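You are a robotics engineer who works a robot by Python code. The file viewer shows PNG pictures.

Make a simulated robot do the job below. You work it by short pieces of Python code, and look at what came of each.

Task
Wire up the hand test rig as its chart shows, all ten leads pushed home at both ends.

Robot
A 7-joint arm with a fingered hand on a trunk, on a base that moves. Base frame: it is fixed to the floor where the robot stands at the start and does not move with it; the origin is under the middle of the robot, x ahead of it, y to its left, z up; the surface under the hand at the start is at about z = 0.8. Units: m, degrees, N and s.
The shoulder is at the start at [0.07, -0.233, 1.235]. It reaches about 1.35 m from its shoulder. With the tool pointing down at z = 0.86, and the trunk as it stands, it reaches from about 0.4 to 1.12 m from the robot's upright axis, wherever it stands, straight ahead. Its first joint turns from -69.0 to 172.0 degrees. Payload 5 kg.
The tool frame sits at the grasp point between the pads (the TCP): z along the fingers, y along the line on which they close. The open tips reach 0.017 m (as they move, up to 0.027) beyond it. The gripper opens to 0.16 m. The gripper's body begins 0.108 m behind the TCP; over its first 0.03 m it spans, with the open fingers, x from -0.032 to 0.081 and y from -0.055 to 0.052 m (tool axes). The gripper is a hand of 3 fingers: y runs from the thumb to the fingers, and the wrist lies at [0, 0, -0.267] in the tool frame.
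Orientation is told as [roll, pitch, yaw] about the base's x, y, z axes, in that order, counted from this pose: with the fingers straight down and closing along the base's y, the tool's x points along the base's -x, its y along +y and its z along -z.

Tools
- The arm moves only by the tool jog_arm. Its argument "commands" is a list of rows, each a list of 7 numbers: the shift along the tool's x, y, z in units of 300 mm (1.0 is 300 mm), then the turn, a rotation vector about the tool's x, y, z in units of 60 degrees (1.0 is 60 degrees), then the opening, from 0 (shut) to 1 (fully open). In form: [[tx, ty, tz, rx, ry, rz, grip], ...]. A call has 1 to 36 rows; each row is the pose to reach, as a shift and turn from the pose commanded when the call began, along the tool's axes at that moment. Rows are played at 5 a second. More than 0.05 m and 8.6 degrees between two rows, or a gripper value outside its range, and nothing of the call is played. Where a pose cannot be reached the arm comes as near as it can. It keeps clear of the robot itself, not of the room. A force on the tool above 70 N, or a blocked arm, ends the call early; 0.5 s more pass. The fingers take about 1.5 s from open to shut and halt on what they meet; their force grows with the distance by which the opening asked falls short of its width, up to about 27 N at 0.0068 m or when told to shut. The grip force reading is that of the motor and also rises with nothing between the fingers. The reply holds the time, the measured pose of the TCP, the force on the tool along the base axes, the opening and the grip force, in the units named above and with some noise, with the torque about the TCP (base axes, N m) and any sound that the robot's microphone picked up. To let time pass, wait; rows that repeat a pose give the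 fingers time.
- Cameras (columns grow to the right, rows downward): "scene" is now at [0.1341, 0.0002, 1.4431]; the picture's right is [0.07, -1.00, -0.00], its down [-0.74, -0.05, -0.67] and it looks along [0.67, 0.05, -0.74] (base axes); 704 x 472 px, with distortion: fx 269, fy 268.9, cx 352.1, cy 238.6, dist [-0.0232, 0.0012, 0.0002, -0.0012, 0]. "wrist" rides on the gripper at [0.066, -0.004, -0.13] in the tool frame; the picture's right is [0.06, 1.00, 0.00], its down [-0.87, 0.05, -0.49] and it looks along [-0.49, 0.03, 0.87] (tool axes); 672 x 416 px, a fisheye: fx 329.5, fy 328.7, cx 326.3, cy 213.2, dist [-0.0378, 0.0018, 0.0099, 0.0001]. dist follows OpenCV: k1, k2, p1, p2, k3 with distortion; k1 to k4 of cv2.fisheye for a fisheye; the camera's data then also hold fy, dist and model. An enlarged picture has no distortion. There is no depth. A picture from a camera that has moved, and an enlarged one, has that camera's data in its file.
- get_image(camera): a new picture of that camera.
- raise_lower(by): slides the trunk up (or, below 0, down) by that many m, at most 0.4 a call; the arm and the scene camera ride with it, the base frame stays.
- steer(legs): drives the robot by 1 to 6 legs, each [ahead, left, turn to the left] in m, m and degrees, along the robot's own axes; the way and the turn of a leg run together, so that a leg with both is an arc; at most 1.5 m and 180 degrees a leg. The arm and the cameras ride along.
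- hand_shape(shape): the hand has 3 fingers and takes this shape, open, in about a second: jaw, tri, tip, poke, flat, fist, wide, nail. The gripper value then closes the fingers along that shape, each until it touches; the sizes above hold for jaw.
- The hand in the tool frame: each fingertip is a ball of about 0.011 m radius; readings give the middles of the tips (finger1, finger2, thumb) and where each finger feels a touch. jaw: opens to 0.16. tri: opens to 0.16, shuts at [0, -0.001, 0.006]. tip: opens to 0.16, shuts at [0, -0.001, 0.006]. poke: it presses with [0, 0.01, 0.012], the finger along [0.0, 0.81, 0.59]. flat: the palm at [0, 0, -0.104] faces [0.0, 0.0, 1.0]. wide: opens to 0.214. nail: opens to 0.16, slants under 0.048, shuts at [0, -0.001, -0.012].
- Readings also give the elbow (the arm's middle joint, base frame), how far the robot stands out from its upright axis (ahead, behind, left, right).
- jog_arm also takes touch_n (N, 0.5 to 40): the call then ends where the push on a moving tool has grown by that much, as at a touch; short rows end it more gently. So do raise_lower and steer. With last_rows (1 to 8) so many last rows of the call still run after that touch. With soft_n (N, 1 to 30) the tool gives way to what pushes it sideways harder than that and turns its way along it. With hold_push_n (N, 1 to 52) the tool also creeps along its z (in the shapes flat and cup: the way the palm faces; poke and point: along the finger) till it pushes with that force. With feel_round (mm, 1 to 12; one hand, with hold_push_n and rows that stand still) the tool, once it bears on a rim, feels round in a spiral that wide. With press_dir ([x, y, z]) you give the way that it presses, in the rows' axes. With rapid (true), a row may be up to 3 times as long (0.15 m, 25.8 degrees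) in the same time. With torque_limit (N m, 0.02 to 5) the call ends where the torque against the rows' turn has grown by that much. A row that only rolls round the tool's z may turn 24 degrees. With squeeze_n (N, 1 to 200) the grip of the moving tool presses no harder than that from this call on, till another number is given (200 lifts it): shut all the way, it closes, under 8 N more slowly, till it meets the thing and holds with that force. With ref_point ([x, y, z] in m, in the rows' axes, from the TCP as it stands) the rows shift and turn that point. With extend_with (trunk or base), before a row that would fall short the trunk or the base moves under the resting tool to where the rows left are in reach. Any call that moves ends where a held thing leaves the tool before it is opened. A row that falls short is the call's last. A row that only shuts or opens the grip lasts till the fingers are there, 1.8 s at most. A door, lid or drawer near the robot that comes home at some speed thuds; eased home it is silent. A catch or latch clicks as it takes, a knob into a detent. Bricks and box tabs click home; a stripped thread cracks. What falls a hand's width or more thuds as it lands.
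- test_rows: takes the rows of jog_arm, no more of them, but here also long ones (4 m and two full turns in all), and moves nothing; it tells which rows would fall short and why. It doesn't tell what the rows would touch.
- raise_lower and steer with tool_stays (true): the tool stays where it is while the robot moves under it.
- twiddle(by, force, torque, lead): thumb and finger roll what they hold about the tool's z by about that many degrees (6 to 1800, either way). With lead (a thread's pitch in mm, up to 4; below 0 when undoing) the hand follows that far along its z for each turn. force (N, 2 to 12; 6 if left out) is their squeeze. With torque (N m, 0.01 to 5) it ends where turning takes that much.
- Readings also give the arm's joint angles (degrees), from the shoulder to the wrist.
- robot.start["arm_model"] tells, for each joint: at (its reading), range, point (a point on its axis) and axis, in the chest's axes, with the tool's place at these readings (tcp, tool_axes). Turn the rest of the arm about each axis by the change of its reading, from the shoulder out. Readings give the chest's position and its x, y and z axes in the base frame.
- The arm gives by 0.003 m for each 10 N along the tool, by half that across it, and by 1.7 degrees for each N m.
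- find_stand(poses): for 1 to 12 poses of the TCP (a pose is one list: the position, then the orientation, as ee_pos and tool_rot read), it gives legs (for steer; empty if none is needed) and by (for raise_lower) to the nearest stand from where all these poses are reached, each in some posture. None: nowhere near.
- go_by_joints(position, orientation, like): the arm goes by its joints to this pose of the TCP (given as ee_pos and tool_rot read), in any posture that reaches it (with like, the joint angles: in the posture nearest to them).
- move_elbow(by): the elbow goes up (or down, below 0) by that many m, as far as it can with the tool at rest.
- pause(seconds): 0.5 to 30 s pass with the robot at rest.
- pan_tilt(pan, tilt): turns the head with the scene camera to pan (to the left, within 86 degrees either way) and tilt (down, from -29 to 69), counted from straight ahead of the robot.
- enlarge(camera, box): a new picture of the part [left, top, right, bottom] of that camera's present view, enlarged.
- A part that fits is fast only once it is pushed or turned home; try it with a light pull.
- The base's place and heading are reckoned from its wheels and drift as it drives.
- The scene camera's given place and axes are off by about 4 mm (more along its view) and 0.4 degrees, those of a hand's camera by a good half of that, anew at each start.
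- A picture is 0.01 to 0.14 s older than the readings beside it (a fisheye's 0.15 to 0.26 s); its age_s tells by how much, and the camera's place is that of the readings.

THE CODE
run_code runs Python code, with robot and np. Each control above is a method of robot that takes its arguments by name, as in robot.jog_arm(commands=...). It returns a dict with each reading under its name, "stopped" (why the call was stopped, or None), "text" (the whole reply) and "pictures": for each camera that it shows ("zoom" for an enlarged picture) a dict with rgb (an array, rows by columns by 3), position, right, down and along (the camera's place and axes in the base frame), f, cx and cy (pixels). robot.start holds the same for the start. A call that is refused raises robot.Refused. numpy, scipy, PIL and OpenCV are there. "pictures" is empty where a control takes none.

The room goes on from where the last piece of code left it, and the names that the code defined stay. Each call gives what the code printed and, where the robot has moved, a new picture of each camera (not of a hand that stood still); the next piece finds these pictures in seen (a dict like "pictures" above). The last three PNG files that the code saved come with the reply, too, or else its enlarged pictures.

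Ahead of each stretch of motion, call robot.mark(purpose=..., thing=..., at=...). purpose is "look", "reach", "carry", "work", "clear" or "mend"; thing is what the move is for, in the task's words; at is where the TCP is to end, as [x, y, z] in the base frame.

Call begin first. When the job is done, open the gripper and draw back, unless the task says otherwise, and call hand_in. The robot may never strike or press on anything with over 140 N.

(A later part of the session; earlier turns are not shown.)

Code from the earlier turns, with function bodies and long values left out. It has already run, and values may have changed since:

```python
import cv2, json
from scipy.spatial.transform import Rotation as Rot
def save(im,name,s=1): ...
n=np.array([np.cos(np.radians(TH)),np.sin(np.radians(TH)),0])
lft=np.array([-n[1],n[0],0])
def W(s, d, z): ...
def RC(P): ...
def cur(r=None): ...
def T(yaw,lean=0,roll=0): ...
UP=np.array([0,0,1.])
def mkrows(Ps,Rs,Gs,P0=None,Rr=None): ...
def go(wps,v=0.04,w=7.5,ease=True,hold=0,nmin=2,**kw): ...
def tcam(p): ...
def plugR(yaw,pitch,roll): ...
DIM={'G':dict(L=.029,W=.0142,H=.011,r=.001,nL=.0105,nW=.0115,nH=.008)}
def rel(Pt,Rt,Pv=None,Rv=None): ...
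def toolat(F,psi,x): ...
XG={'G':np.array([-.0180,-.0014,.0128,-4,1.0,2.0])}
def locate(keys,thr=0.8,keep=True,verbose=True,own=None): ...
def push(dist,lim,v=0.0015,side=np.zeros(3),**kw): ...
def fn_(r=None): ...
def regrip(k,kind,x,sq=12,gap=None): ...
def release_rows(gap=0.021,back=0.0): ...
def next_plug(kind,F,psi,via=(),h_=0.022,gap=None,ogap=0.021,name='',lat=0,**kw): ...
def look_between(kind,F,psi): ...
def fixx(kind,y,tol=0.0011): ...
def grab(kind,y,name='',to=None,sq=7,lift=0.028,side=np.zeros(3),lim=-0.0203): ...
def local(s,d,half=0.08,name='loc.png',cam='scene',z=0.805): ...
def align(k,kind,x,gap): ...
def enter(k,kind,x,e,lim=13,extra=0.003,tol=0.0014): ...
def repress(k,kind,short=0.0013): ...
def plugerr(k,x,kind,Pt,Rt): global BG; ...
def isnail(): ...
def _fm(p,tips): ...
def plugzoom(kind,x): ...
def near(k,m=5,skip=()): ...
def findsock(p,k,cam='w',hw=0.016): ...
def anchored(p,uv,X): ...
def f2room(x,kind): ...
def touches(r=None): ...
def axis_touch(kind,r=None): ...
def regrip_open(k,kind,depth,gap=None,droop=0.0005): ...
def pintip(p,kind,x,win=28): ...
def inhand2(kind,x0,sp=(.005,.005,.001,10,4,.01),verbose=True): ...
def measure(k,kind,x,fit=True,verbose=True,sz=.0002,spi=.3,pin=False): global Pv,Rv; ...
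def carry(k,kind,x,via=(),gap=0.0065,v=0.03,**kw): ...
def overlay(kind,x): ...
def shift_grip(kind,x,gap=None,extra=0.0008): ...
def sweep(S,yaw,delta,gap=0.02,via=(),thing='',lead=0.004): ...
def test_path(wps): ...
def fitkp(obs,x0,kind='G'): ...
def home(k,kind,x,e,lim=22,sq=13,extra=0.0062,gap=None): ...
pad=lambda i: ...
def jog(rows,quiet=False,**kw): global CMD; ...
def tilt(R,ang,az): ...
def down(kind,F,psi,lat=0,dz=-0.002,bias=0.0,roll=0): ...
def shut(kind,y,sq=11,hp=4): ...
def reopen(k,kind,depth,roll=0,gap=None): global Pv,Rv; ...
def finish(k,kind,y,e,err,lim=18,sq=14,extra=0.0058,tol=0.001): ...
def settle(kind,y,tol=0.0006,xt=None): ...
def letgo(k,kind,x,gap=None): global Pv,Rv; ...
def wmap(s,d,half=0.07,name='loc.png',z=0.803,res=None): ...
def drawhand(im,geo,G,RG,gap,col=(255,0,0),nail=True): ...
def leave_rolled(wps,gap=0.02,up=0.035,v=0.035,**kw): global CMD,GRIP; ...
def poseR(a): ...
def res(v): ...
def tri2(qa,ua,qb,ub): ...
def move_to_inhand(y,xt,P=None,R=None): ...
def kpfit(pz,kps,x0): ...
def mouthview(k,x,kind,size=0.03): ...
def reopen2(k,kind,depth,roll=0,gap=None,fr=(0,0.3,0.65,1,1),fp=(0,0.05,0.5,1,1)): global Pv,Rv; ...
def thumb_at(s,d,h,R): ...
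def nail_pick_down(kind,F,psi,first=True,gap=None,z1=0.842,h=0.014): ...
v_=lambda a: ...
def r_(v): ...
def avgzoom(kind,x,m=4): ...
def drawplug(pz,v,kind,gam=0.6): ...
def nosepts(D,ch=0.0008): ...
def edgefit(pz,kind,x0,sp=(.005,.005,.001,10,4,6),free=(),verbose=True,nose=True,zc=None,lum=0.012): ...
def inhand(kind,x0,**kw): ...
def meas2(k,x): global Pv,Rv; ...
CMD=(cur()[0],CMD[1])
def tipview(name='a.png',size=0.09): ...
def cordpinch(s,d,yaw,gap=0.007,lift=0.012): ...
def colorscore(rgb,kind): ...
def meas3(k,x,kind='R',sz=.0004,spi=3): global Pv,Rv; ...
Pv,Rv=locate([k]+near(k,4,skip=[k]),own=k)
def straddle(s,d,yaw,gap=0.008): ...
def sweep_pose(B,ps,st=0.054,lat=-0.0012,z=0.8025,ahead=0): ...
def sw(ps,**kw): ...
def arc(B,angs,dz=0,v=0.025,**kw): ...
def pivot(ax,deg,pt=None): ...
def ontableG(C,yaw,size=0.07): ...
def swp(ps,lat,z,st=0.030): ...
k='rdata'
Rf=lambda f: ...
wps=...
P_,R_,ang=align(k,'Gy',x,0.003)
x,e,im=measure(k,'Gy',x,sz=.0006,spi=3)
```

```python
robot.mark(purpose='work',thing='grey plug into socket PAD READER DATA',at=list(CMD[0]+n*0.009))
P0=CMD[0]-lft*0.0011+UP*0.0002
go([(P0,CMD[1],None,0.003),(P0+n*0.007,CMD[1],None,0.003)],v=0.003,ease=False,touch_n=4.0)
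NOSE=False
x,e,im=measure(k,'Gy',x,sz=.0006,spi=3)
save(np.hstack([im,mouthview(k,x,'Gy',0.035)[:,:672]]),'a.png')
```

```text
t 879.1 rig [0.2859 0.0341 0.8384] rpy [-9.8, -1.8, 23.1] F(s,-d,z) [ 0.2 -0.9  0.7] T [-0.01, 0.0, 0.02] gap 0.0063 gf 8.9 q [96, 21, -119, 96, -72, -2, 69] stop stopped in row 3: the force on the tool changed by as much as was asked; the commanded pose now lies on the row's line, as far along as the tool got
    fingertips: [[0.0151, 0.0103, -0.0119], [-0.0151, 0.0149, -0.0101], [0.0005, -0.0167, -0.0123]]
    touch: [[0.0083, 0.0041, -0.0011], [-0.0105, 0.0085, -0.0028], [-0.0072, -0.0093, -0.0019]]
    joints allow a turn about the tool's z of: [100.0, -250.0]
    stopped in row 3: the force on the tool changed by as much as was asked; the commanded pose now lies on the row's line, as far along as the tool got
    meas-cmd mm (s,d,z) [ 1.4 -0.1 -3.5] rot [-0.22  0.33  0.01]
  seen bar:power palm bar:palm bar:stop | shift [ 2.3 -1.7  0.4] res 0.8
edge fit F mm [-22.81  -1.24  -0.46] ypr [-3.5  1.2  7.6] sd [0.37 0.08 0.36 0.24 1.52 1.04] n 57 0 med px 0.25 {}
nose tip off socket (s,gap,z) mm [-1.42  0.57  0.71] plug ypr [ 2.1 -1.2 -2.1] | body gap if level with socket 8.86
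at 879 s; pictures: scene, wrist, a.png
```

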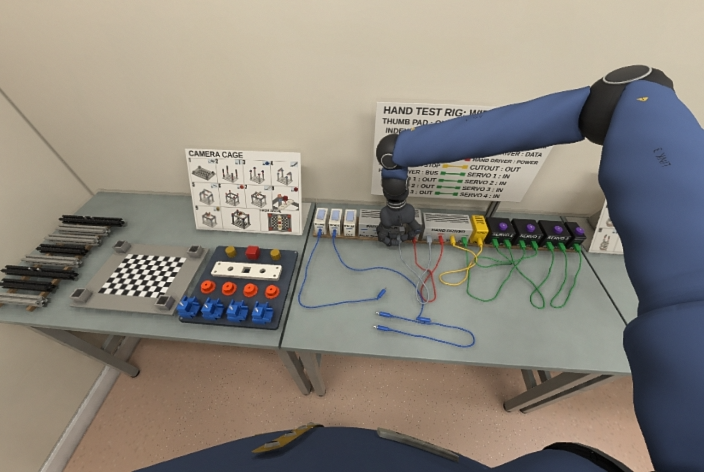

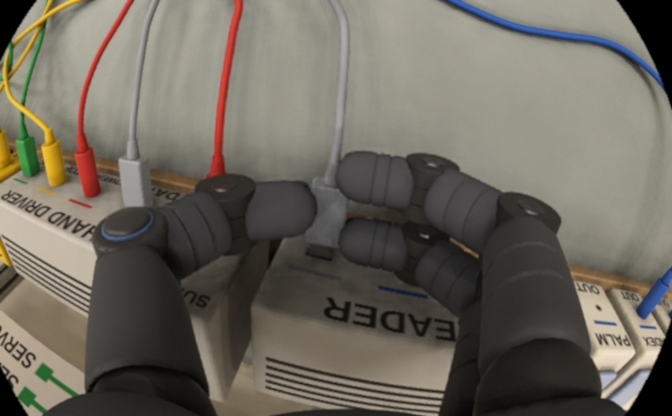

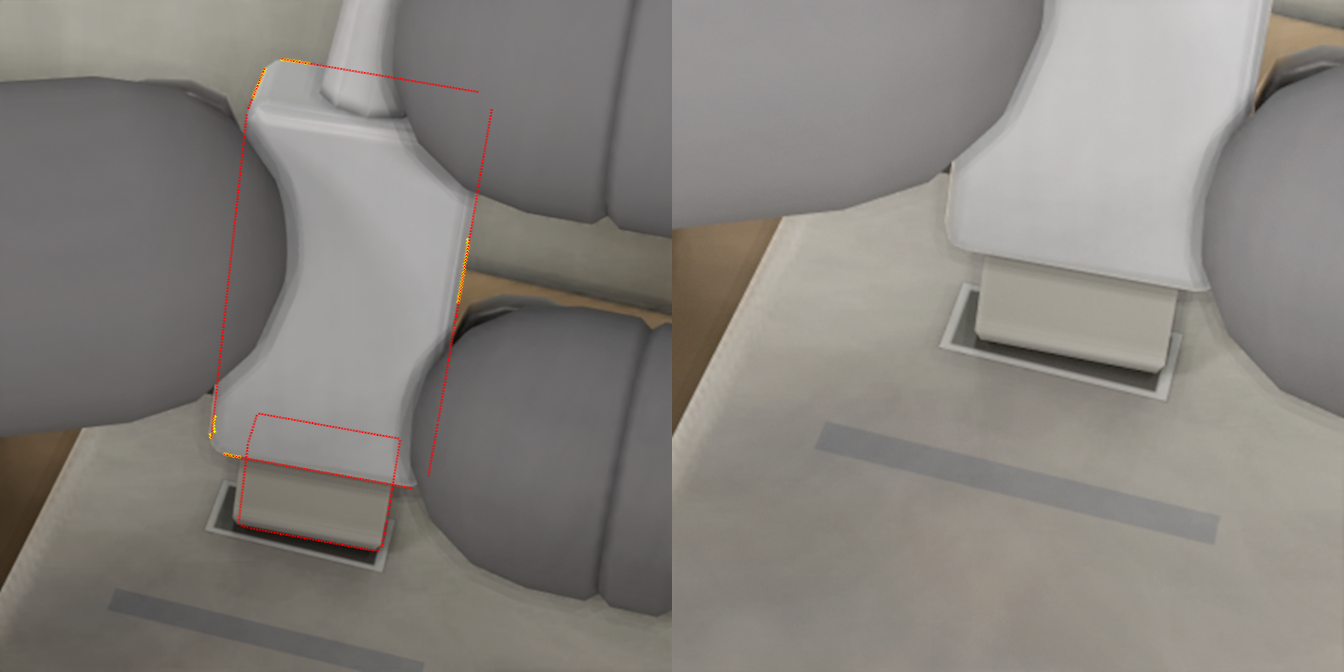

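```python
P0=CMD[0]-lft*0.0007+UP*0.0014-n*0.0002
go([(P0,CMD[1],None,0.005),(P0+n*0.006,CMD[1],None,0.004)],v=0.004,ease=False,touch_n=4.0)
x,e,im=measure(k,'Gy',x,sz=.0006,spi=3)
save(np.hstack([im,mouthview(k,x,'Gy',0.035)[:,:672]]),'a.png')
```

```text
t 880.4 rig [0.2871 0.0304 0.8399] rpy [-9.8, -1.8, 23.1] F(s,-d,z) [ 0.4 -0.8  0.5] T [-0.01, 0.02, 0.01] gap 0.0055 gf 9.1 q [97, 21, -118, 95, -72, -2, 68] stop stopped in row 2: the force on the tool changed by as much as was asked; the commanded pose now lies on the row's line, as far along as the tool got
    fingertips: [[0.0148, 0.01, -0.0108], [-0.0151, 0.0149, -0.0101], [-0.0002, -0.016, -0.0132]]
    touch: [[0.0087, 0.0016, -0.0033], [-0.0089, 0.008, -0.0008], [-0.0071, -0.0098, -0.002]]
    joints allow a turn about the tool's z of: [100.0, -250.0]
    stopped in row 2: the force on the tool changed by as much as was asked; the commanded pose now lies on the row's line, as far along as the tool got
    meas-cmd mm (s,d,z) [ 1.9 -0.1 -3.4] rot [-0.22  0.33  0.01]
  seen bar:rdata palm bar:stop | shift [ 1.7 -1.8  0.2] res 0.7
edge fit F mm [-20.43  -0.77  -0.37] ypr [-3.7 -0.   7.5] sd [1.17 0.23 0.58 0.63 2.55 1.92] n 38 0 med px 0.18 {}
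nose tip off socket (s,gap,z) mm [-1.02 -0.41  2.8 ] plug ypr [ 2.3 -2.4 -2.1] | body gap if level with socket 6.51
at 880 s; pictures: scene, wrist, a.png
```

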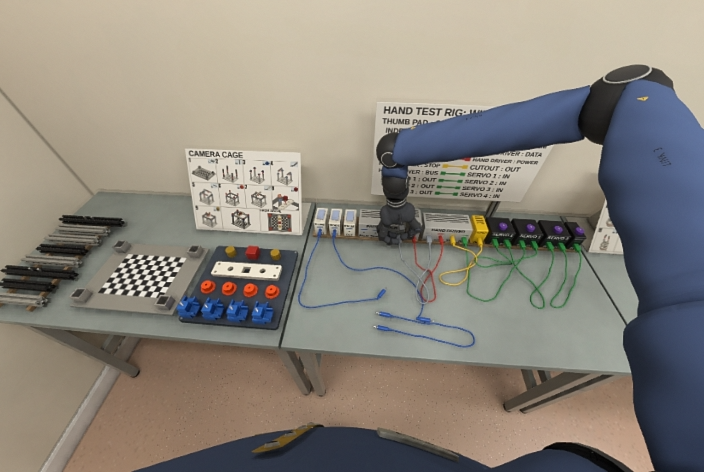

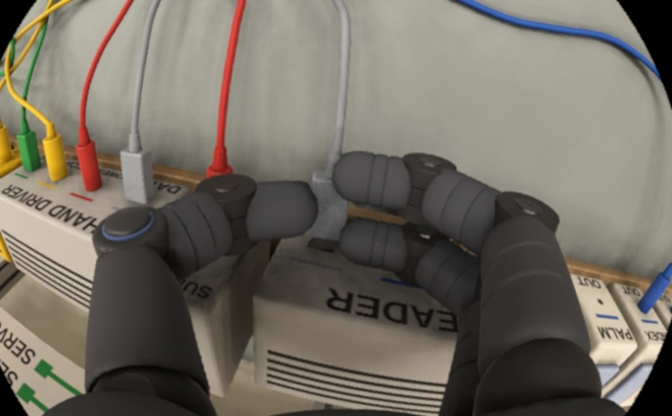

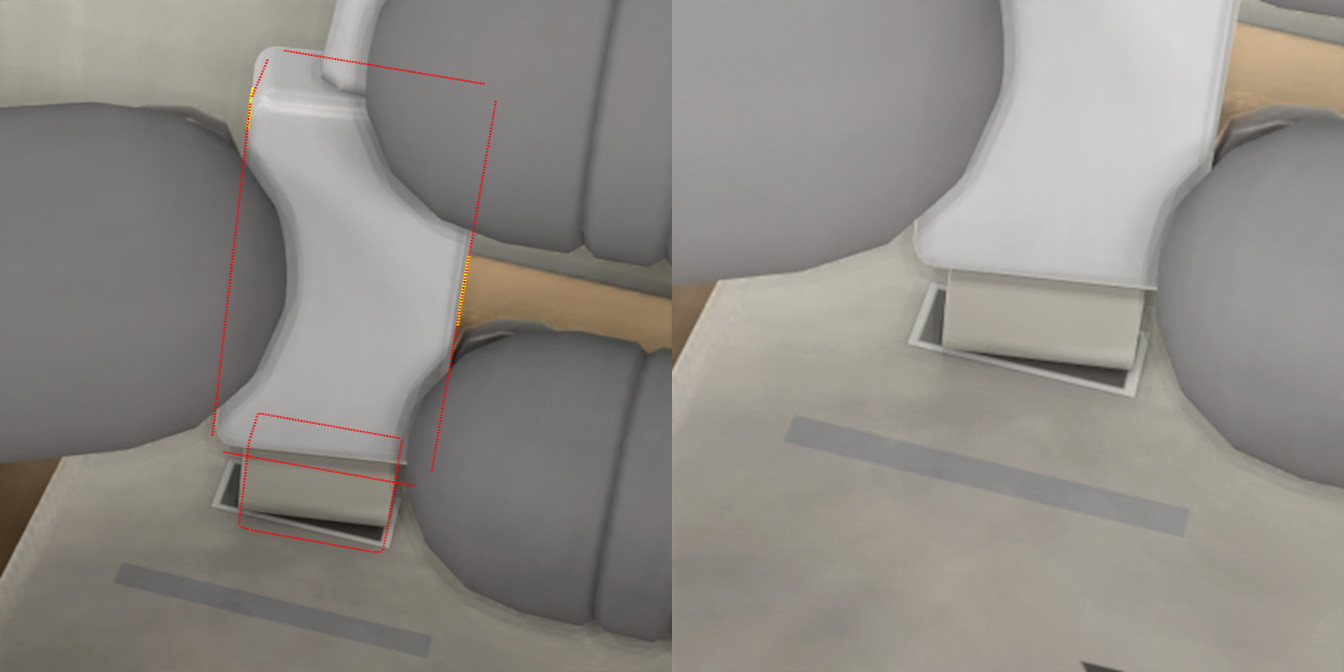

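```python
x0=np.array([-.0195,-.0008,0.0,-3.5,0,0.5])
pz=tcam(avgzoom('Gy',x0,4))
y2,im=edgefit(pz,'Gy',x0,sp=(.003,.003,.001,4,4,6),nose=True,lum=0.015)
plugerr(k,y2,'Gy',Pv,Rv)
save(np.hstack([im,drawplug(pz,y2,'Gy')[:,672:]]),'a.png')
```

```text
edge fit F mm [-19.22  -1.03  -0.53] ypr [-3.8  5.2  6.8] sd [0.28 0.06 0.48 0.17 0.71 1.33] n 56 62 med px 0.84 {}
nose tip off socket (s,gap,z) mm [-0.52  0.78  2.19] plug ypr [ 1.2  2.7 -2.8] | body gap if level with socket 7.61
at 880 s; pictures: a.png
```

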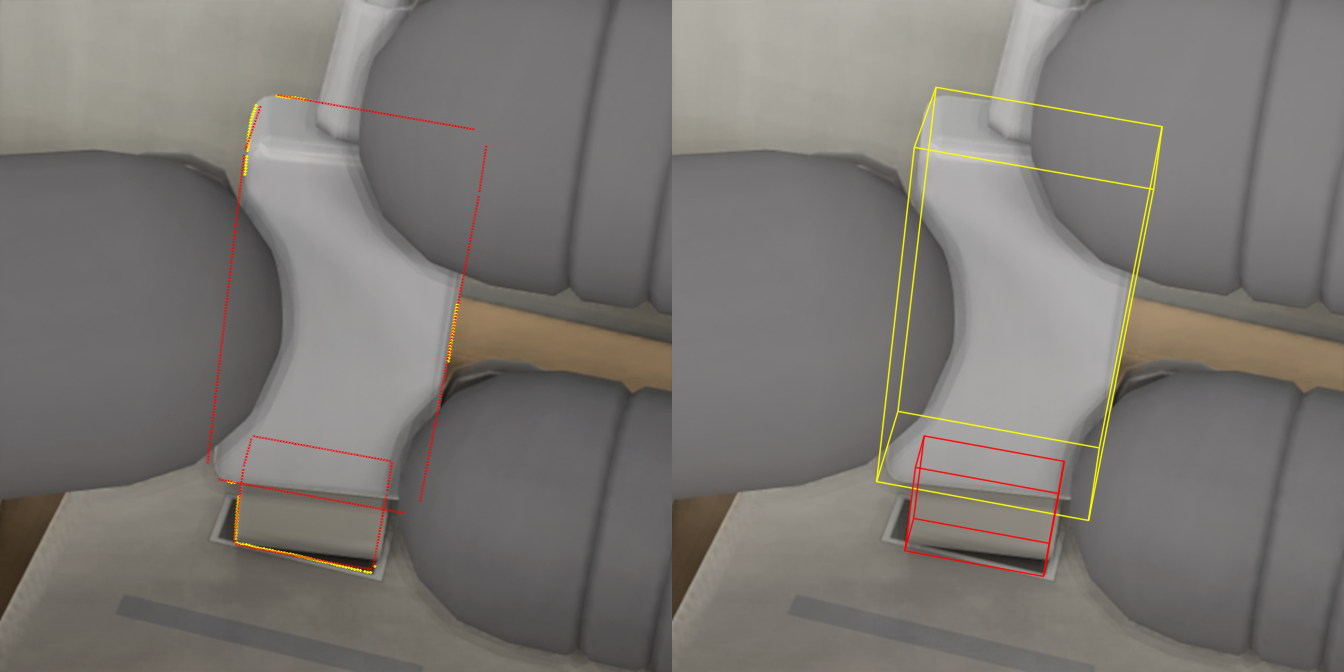

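```python
from scipy.optimize import least_squares
print({k_:(v if k_!='rgb' else v.shape) for k_,v in pz.items()})
def pproj(pz,Pts):
    q=np.atleast_2d(Pts)-np.array(pz['position']);z=q@np.array(pz['along'])
    return np.c_[pz['cx']+pz['f']*(q@np.array(pz['right']))/z,pz['cy']+pz['f']*(q@np.array(pz['down']))/z]
D=DIM['Gy'];print(D)
def pts(v):
    Rp=plugR(*v[3:6]);F=v[:3]
    loc=np.array([[D['nL'],-D['nW']/2,D['nH']/2],[D['nL'],D['nW']/2,D['nH']/2],[0,-D['W']/2,D['H']/2],[0,D['W']/2,D['H']/2],[-D['L'],-D['W']/2,D['H']/2],[-D['L'],-D['W']/2,-D['H']/2]])
    return pproj(pz,F+loc@Rp.T)
print(pts(y2).round(0))
big=cv2.resize(pz['rgb'],None,fx=2,fy=2,interpolation=cv2.INTER_CUBIC)
big=np.clip((big.astype(float)/255)**0.6*255*1.2,0,255).astype(np.uint8)
save(big[100:1250,350:1050],'a.png')
```

```text
{'position': array([ 0.0634, -0.0048, -0.1273]), 'right': array([0.0576, 0.9983, 0.0033]), 'down': array([-0.8696,  0.0518, -0.4909]), 'along': array([-0.4903,  0.0254,  0.8712]), 'f': 1899.2, 'cx': 325.7, 'cy': 340.1, 'age_s': 0.207, 'rgb': (672, 672, 3), 'f32': array([[[121.8482, 119.5126, 108.6162],
        [125.1539, 123.2742, 112.1456],
        [130.371 , 127.7475, 116.1427],
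        ...,
        [ 70.1905,  68.2559,  68.0205],
        [ 69.7082,  68.4998,  67.7907],
        [ 68.4942,  67.7681,  67.7705]],

       [[126.1038, 123.9741, 112.8455],
        [129.1796, 127.0561, 115.4452],
        [133.6791, 131.3056, 119.6947],
        ...,
        [ 70.6465,  69.2058,  68.7467],
        [ 70.1642,  68.4882,  68.2644],
        [ 69.9118,  68.218 ,  68.4882]],

       [[129.8973, 127.9975, 115.9189],
        [132.7531, 130.8533, 119.2424],
        [135.129 , 132.9792, 121.6006],
        ...,
        [ 72.7639,  71.0879,  70.6202],
        [ 72.2878,  70.6117,  70.3678],
        [ 71.358 ,  69.682 ,  69.9142]],

       ...,

       [[ 71.0934,  66.144 ,  59.2447],
        [ 72.5518,  67.8084,  60.4531],
        [ 72.7639,  68.2644,  59.9592],
        ...,
        [ 47.1606,  45.2608,  42.905 ],
        [ 46.9199,  45.0225,  42.8904],
        [ 47.6344,  45.2608,  43.361 ]],

       [[ 69.432 ,  64.9208,  57.7978],
        [ 70.8556,  66.3444,  58.9892],
        [ 70.6319,  66.5969,  58.3094],
        ...,
        [ 45.7547,  44.0872,  41.9551],
        [ 45.9901,  44.5726,  42.4228],
        [ 46.2107,  44.5371,  42.1696]],

       [[ 68.4998,  64.1946,  56.3834],
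        [ 70.1496,  65.3885,  57.5772],
        [ 69.226 ,  65.191 ,  56.6798],
        ...,
        [ 45.5133,  43.8635,  42.4374],
        [ 45.9785,  44.3109,  42.4111],
        [ 46.2083,  44.067 ,  42.4257]]], shape=(672, 672, 3), dtype=float32)}
{'L': 0.0297, 'W': 0.0167, 'H': 0.0094, 'r': 0.001, 'nL': 0.0087, 'nW': 0.01145, 'nH': 0.0042}
[[232. 550.]
 [371. 576.]
 [204. 481.]
 [416. 520.]
 [242. 147.]
 [264.  87.]]
at 880 s; pictures: a.png
```

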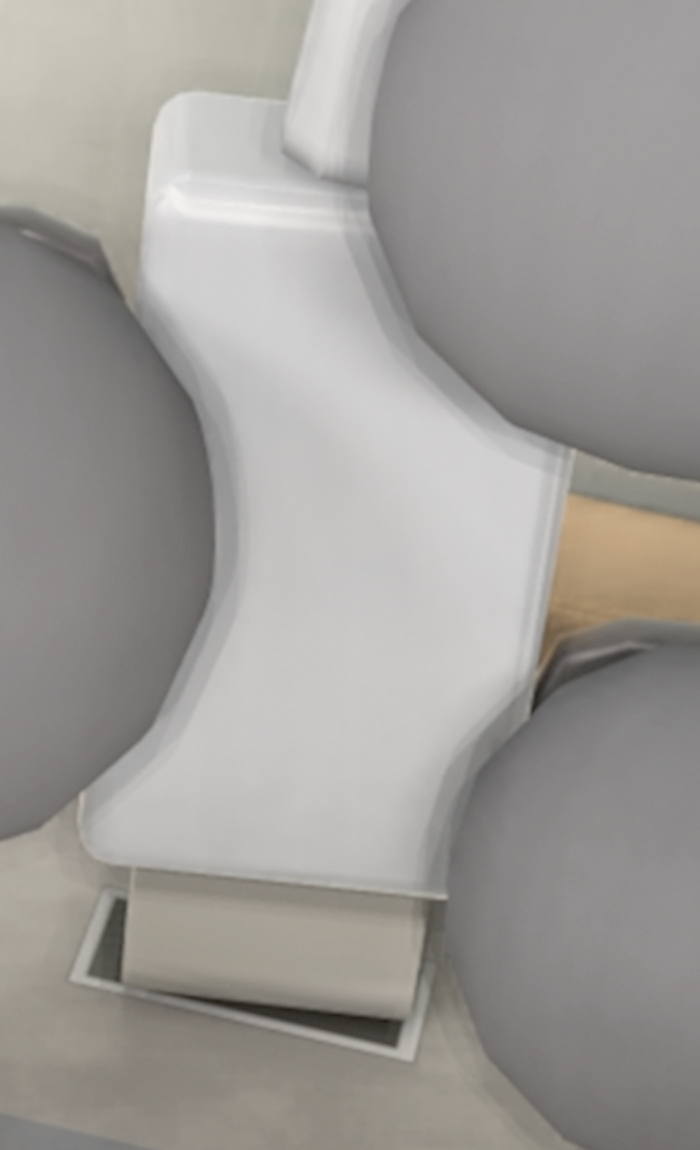

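```python
x=np.array([-.0187,-.001,-0.0003,-3.8,2.5,-0.5])
print(pts(x).round(0))
tip=x[:3]+plugR(*x[3:6])[:,0]*D['nL']
Q=(Rot.from_rotvec(UP*np.radians(-1.5))*Rot.from_rotvec(n*np.radians(9.5))).as_matrix()
pt=CMD[0]+CMD[1]@tip
R1=Q@CMD[1];P1=pt-R1@tip-lft*0.0005+UP*0.0001
go([(P1,R1,None,0.005),(P1+n*0.0042,R1,None,0.005)],v=0.005,w=5,ease=False,touch_n=3.5)
Pv,Rv=locate([k]+near(k,4,skip=[k]),own=k)
pz=tcam(avgzoom('Gy',x,3))
save(np.hstack([drawplug(pz,x,'Gy')]),'a.png')
```

```text
[[235. 552.]
 [376. 566.]
 [211. 481.]
 [425. 503.]
 [251. 135.]
 [255.  79.]]
t 881.7 rig [0.2869 0.0299 0.8397] rpy [-0.5, -2.8, 21.0] F(s,-d,z) [-1.  -2.6  0. ] T [0.01, 0.01, 0.0] gap 0.0046 gf 9.6 q [95, 27, -116, 98, -66, -2, 66] stop stopped in row 3: the force on the tool changed by as much as was asked; the commanded pose now lies on the row's line, as far along as the tool got
    fingertips: [[0.0153, 0.0088, -0.0131], [-0.0148, 0.0159, -0.0091], [-0.0002, -0.016, -0.0132]]
    touch: [-, [-0.0102, 0.0088, -0.0019], [-0.0068, -0.0083, -0.0018]]
    joints allow a turn about the tool's z of: [110.0, -250.0]
    stopped in row 3: the force on the tool changed by as much as was asked; the commanded pose now lies on the row's line, as far along as the tool got
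    meas-cmd mm (s,d,z) [ 1.8 -0.1 -3.5] rot [-0.34  0.2  -0.16]
  seen bar:rdata bar:power bar:index | shift [ 2.2 -1.7 -0.1] res 0.3
at 882 s; pictures: scene, wrist, a.png
```

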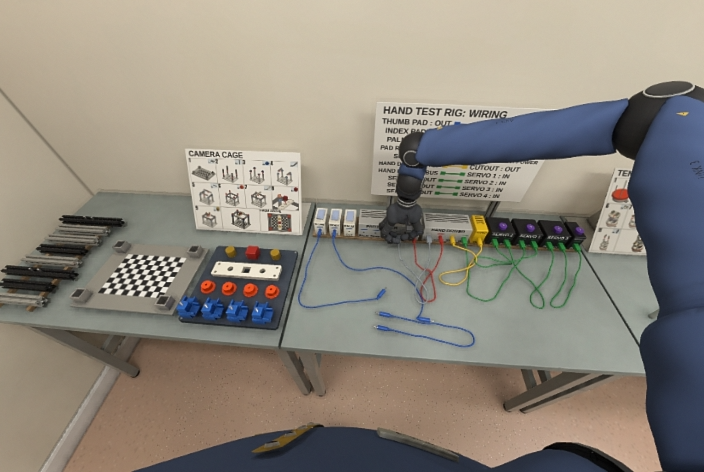

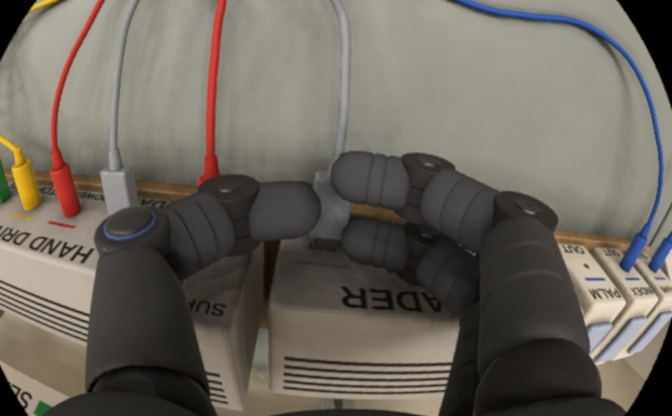

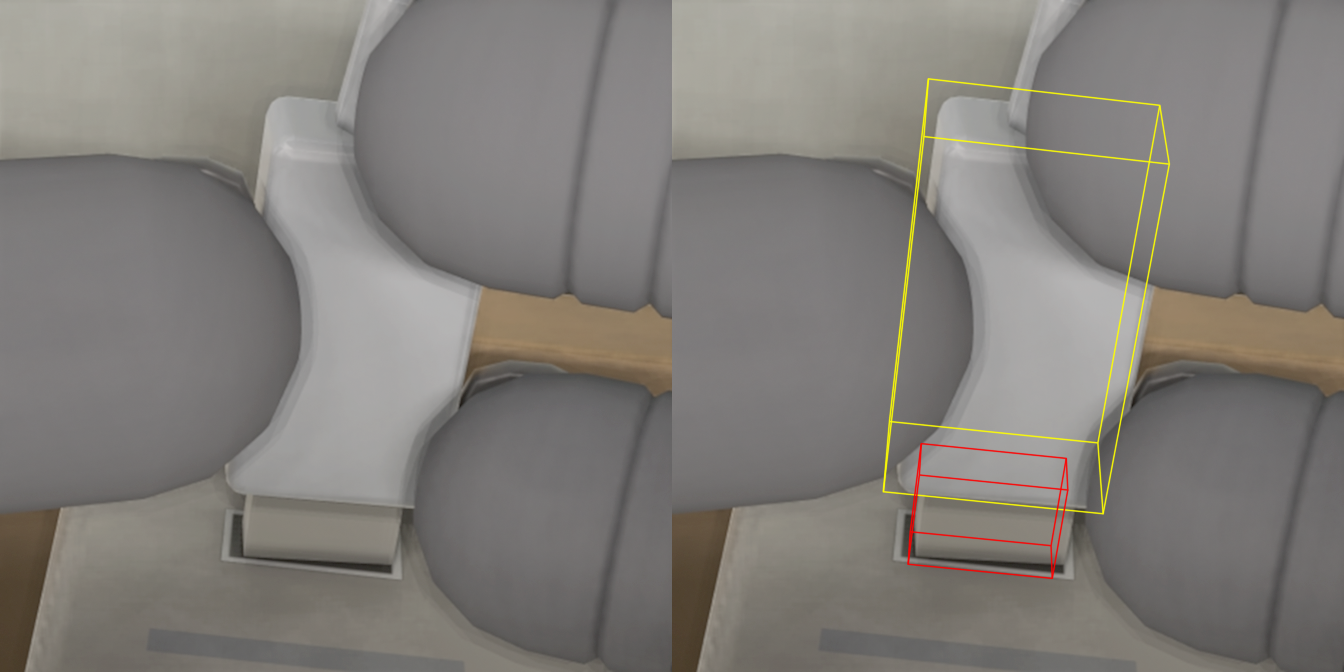

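```python
P0=CMD[0]-lft*0.0009+UP*0.0002-n*0.0005
go([(P0,CMD[1],None,0.005),(P0+n*0.004,CMD[1],None,0.005)],v=0.005,ease=False,touch_n=3.0)
Pv,Rv=locate([k]+near(k,4,skip=[k]),own=k)
x=np.array([-.0187,-.0003,-0.0003,-4.5,5,-1.5])
pz=tcam(avgzoom('Gy',x,3))
save(np.hstack([drawplug(pz,x,'Gy')]),'a.png')
```

```text
t 883.0 rig [0.2873 0.0283 0.8399] rpy [-0.4, -2.8, 21.0] F(s,-d,z) [-0.4  1.   0.3] T [-0.02, -0.04, -0.02] gap 0.0044 gf 8.7 q [95, 28, -115, 97, -66, -2, 66] stop stopped in row 2: the force on the tool changed by as much as was asked; the commanded pose now lies on the row's line, as far along as the tool got
    fingertips: [[0.0146, 0.0071, -0.0139], [-0.0148, 0.0159, -0.0091], [0.0006, -0.0142, -0.0146]]
    touch: [-, [-0.0099, 0.0104, -0.0014], [-0.0061, -0.0067, -0.0016]]
    joints allow a turn about the tool's z of: [110.0, -250.0]
    stopped in row 2: the force on the tool changed by as much as was asked; the commanded pose now lies on the row's line, as far along as the tool got
    meas-cmd mm (s,d,z) [ 1.2 -0.  -3.5] rot [-0.25  0.24 -0.16]
  seen bar:rdata palm | shift [ 1.6 -0.3  0.2] res 0.2
at 883 s; pictures: scene, wrist, a.png
```

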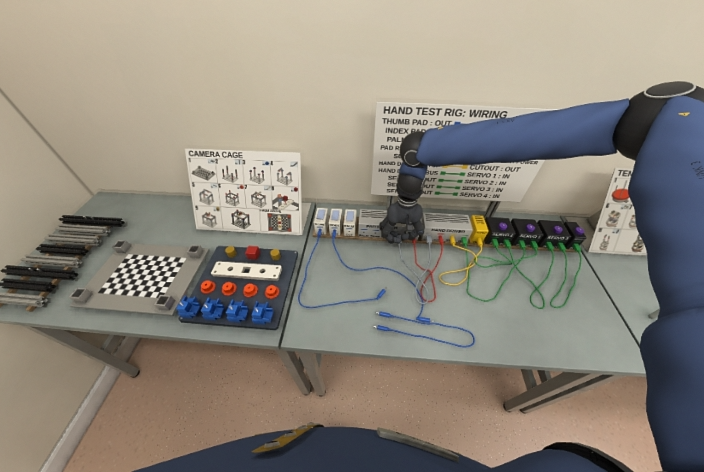

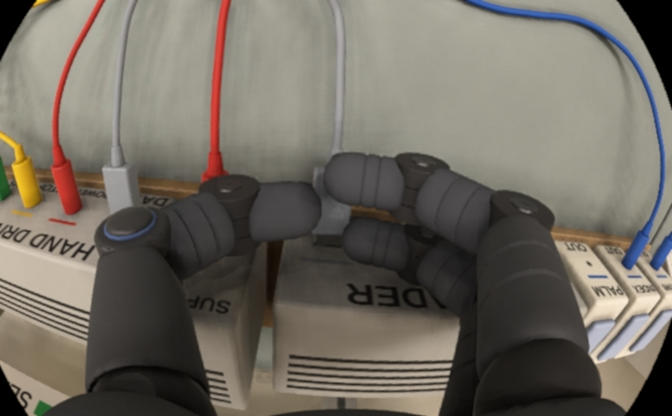

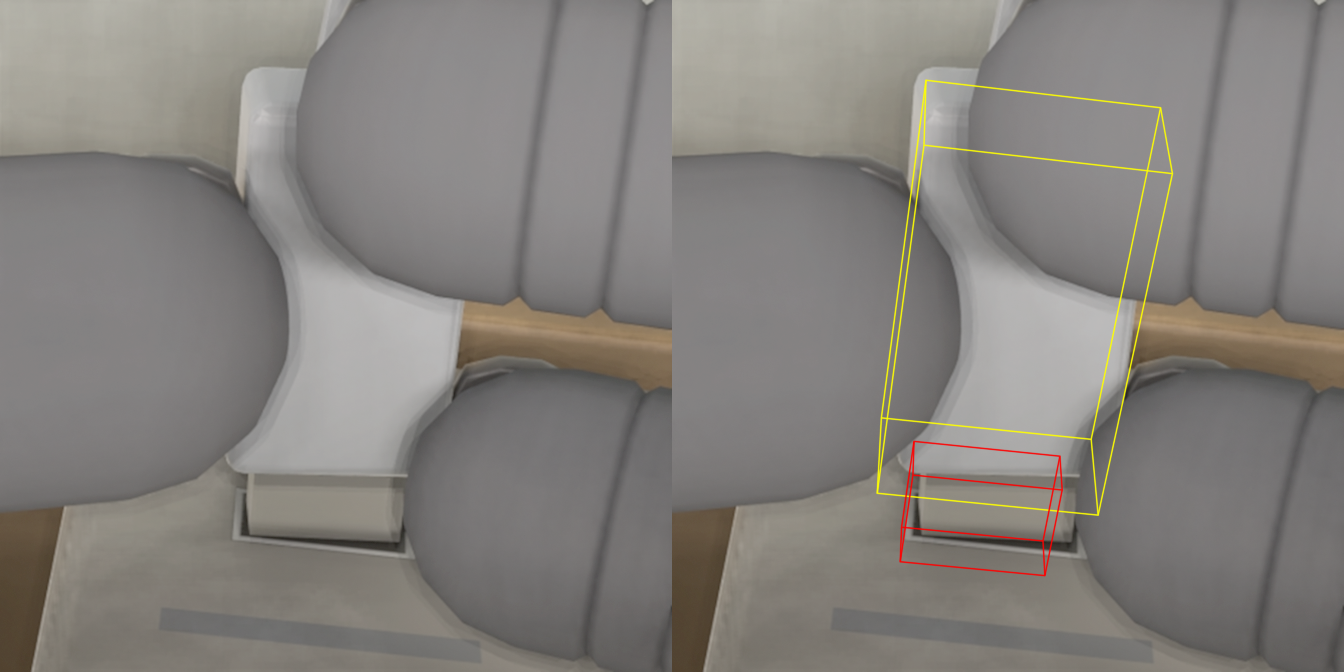

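```python
Pe=W(0.268,0.078,0.803);Re=T(19,0,0)
print(Rot.from_matrix(T(19,0,5)@T(0).T).as_euler('xyz',degrees=True),Rot.from_matrix(T(19,5,0)@T(0).T).as_euler('xyz',degrees=True))
robot.mark(purpose='mend',thing='grey plug, set down for a new grip',at=list(Pe))
go([(CMD[0]-n*0.008-UP*0.002,CMD[1],None,0.025),(W(0.278,0.055,0.826),Re,None,0.04),(W(0.268,0.076,0.813),Re,None,0.035)],v=0.04,ease=False,squeeze_n=7)
save(np.hstack([tcam(avgzoom('Gy',x,1))['rgb']]),'a.png')
```

```text
[ 5.  0. 19.] [ 0. -5. 19.]
t 884.1 rig [0.2688 0.0761 0.8076] rpy [0.0, 0.3, 18.8] F(s,-d,z) [1.  0.2 0.7] T [0.02, 0.02, 0.03] gap 0.0053 gf 7.0 q [92, 27, -115, 100, -66, -2, 71] stop None
    fingertips: [[0.0146, 0.0071, -0.0139], [-0.0156, 0.0141, -0.0108], [-0.0001, -0.0152, -0.0129]]
    touch: [-, [-0.0095, 0.0087, -0.002], [-0.007, -0.0081, -0.0022]]
    joints allow a turn about the tool's z of: [100.0, -250.0]
    meas-cmd mm (s,d,z) [ 0.8  0.1 -5.4] rot [-0.1   0.28 -0.2 ]
at 884 s; pictures: scene, wrist, a.png
```

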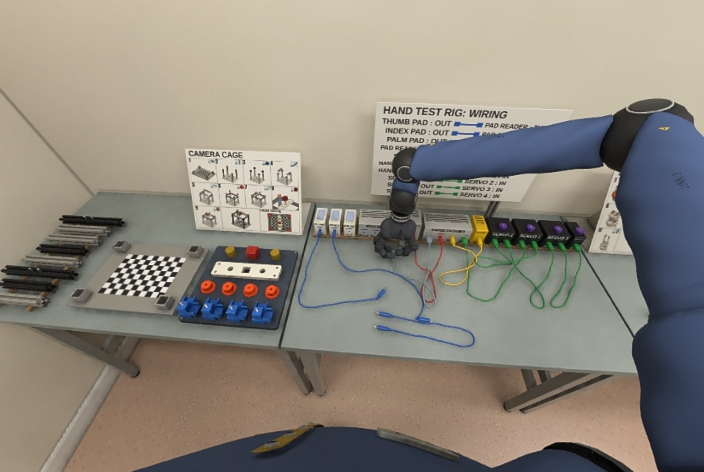

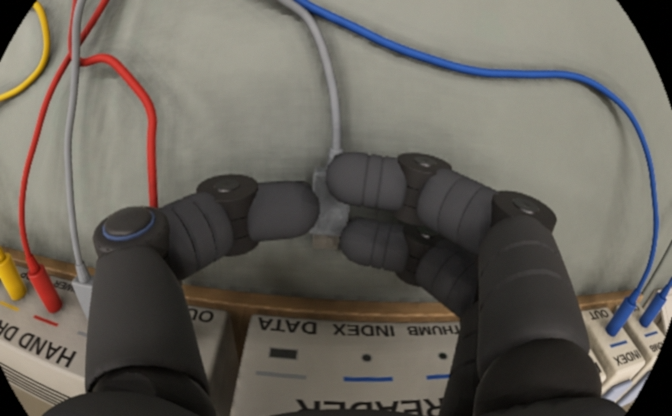

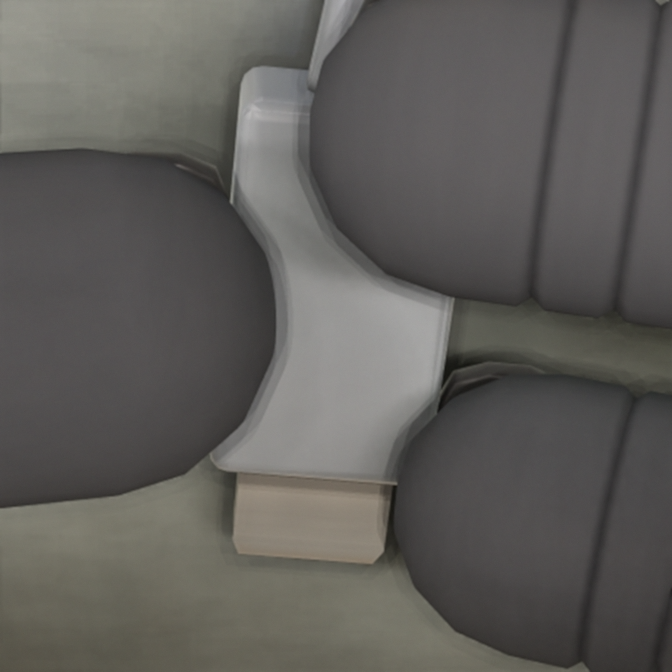

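```python
jog(mkrows([CMD[0]-UP*0.0015]*3,[CMD[1]]*3,[0,0.026/.16,0.026/.16]))
x0=np.array([-.0175,-.001,0.002,-3.0,0,0])
pz=tcam(avgzoom('Gy',x0,3))
y,im=edgefit(pz,'Gy',x0,sp=(.005,.005,.001,10,2,2),nose=True,lum=0.015)
save(np.hstack([im,drawplug(pz,y,'Gy')[:,672:]]),'a.png')
```

```text
t 885.9 rig [0.2685 0.076  0.8071] rpy [0.1, 0.5, 18.9] F(s,-d,z) [-0.1 -0.2  0.5] T [0.0, 0.02, 0.03] gap 0.0257 gf 0.1 q [92, 27, -115, 100, -66, -2, 71] stop None
    mean force: [0.04, -0.04, 0.0]
    fingertips: [[0.0156, 0.0228, -0.0124], [-0.0146, 0.0241, -0.0115], [-0.0004, -0.0252, -0.013]]
    joints allow a turn about the tool's z of: [100.0, -250.0]
    meas-cmd mm (s,d,z) [ 0.5  0.  -4.4] rot [-0.07  0.51 -0.1 ]
edge fit F mm [-15.82   0.79   1.6 ] ypr [ 5.6 -0.7 -2.4] sd [0.5  0.14 0.64 0.31 1.82 1.66] n 61 30 med px 2.85 {}
at 886 s; pictures: scene, wrist, a.png
```

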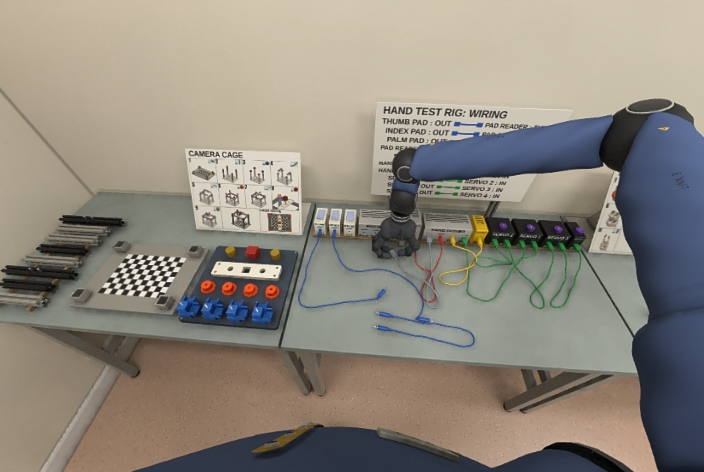

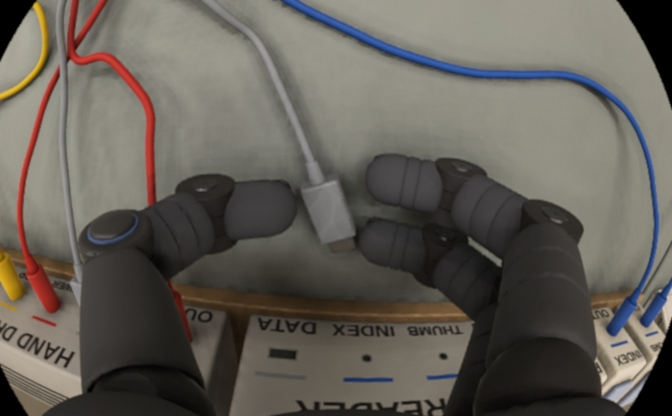

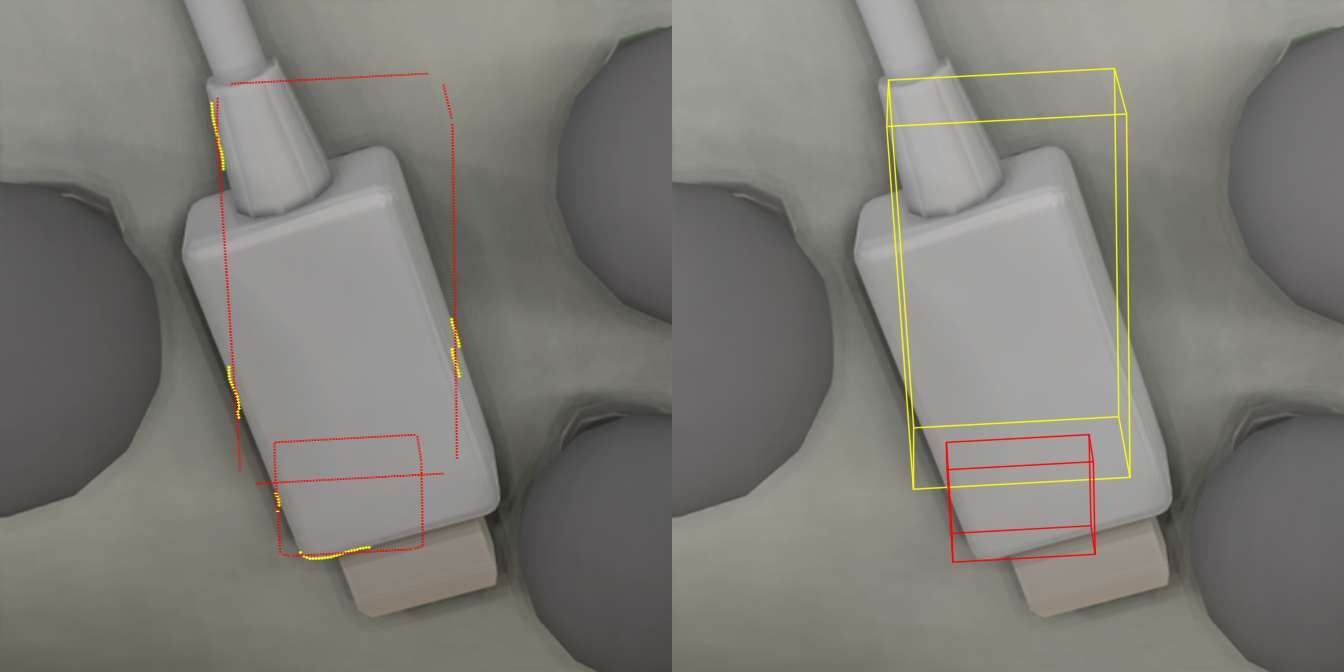

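```python
x0=np.array([-.0225,.005,0.0015,22,0,0])
pz=tcam(avgzoom('Gy',x0,3))
y,im=edgefit(pz,'Gy',x0,sp=(.005,.005,.001,10,2,2),nose=True,lum=0.015)
y,im=edgefit(pz,'Gy',y,sp=(.005,.005,.001,10,2,2),nose=True,lum=0.015)
save(np.hstack([im,drawplug(pz,y,'Gy')[:,672:]]),'a.png')
print(XG)
im,geo=wmap(0.29,0.11,0.11)
```

```text
edge fit F mm [-22.13   5.67   3.21] ypr [21.3  0.5  0.1] sd [0.15 0.03 0.25 0.12 0.39 0.5 ] n 270 73 med px 0.25 {}
edge fit F mm [-22.21   5.68   3.34] ypr [21.3  0.3  0.3] sd [0.15 0.03 0.24 0.12 0.39 0.5 ] n 271 73 med px 0.26 {}
{'G': array([-0.0165, -0.0012,  0.0134, -2.5   ,  0.5   ,  0.5   ]), 'B': array([-0.0245, -0.001 , -0.0071, -4.    ,  0.    ,  0.    ]), 'Y': array([-0.0248, -0.002 , -0.0087, -5.    ,  0.    ,  0.    ]), 'Gy': array([-0.0252, -0.001 , -0.0061, -4.    ,  0.    ,  0.    ]), 'R': array([-0.0252, -0.001 , -0.008 , -4.5   ,  0.    ,  0.    ])}
at 886 s; pictures: a.png
```

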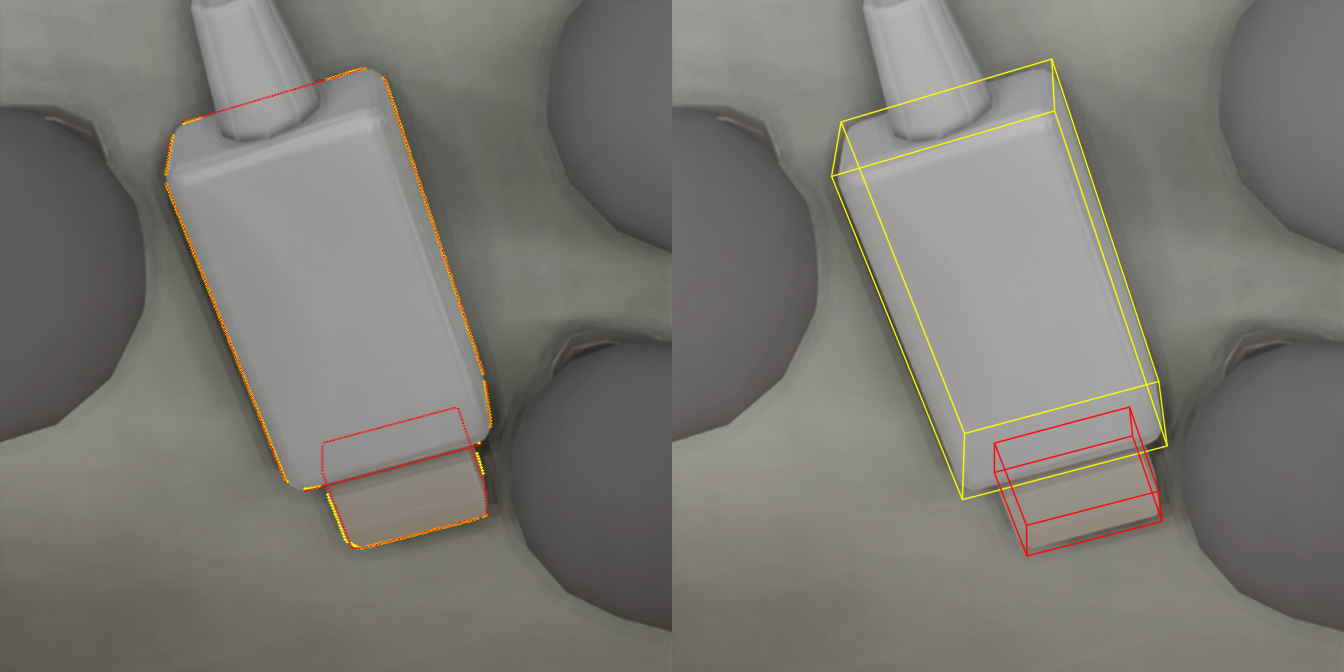

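```python
Pc,Rc=cur()
Fw=Pc+Rc@y[:3];psi=18.9+y[3]
xt=np.array([-.0252,-.0005,-.0056,0.5,0,3.0])
G,RG=toolat(Fw,psi,xt);print(RC(G),Rot.from_matrix(RG@T(0).T).as_euler('xyz',degrees=True))
Pc2,Rc2=rel(G,RG)
robot.mark(purpose='reach',thing='grey plug',at=list(G))
go([(Pc2+UP*0.005,Rc2,None,0.01),(Pc2-UP*0.003,Rc2,None,0.004)],w=7,ease=False,touch_n=2.5)
pz=tcam(avgzoom('Gy',xt,3))
y,im=edgefit(pz,'Gy',xt,sp=(.005,.005,.001,10,2,2),nose=True,lum=0.015)
save(np.hstack([im,drawplug(pz,y,'Gy')[:,672:]]),'a.png')
```

```text
[0.2716 0.0774 0.7979] [-2.9999 -0.0262 39.7154]
t 887.8 rig [0.2701 0.0801 0.8006] rpy [-3.0, -0.2, 39.7] F(s,-d,z) [ 0.4  0.5 -0.8] T [0.03, 0.03, 0.01] gap 0.0261 gf 0.1 q [93, 25, -118, 100, -66, -4, 53] stop stopped in row 7: the force on the tool changed by as much as was asked; the commanded pose now lies on the row's line, as far along as the tool got
    fingertips: [[0.0156, 0.0228, -0.0124], [-0.0148, 0.024, -0.0126], [-0.0004, -0.0252, -0.013]]
    touch: [-, [-0.0151, 0.0241, -0.0008], -]
    joints allow a turn about the tool's z of: [120.0, -230.0]
    stopped in row 7: the force on the tool changed by as much as was asked; the commanded pose now lies on the row's line, as far along as the tool got
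    meas-cmd mm (s,d,z) [-0.   1.7  0.2] rot [-0.11  0.19 -0.25]
edge fit F mm [-27.04  -2.33  -4.37] ypr [-1.1  0.5  0.7] sd [0.34 0.06 0.48 0.28 0.57 0.62] n 43 69 med px 0.43 {}
at 888 s; pictures: scene, wrist, a.png
```

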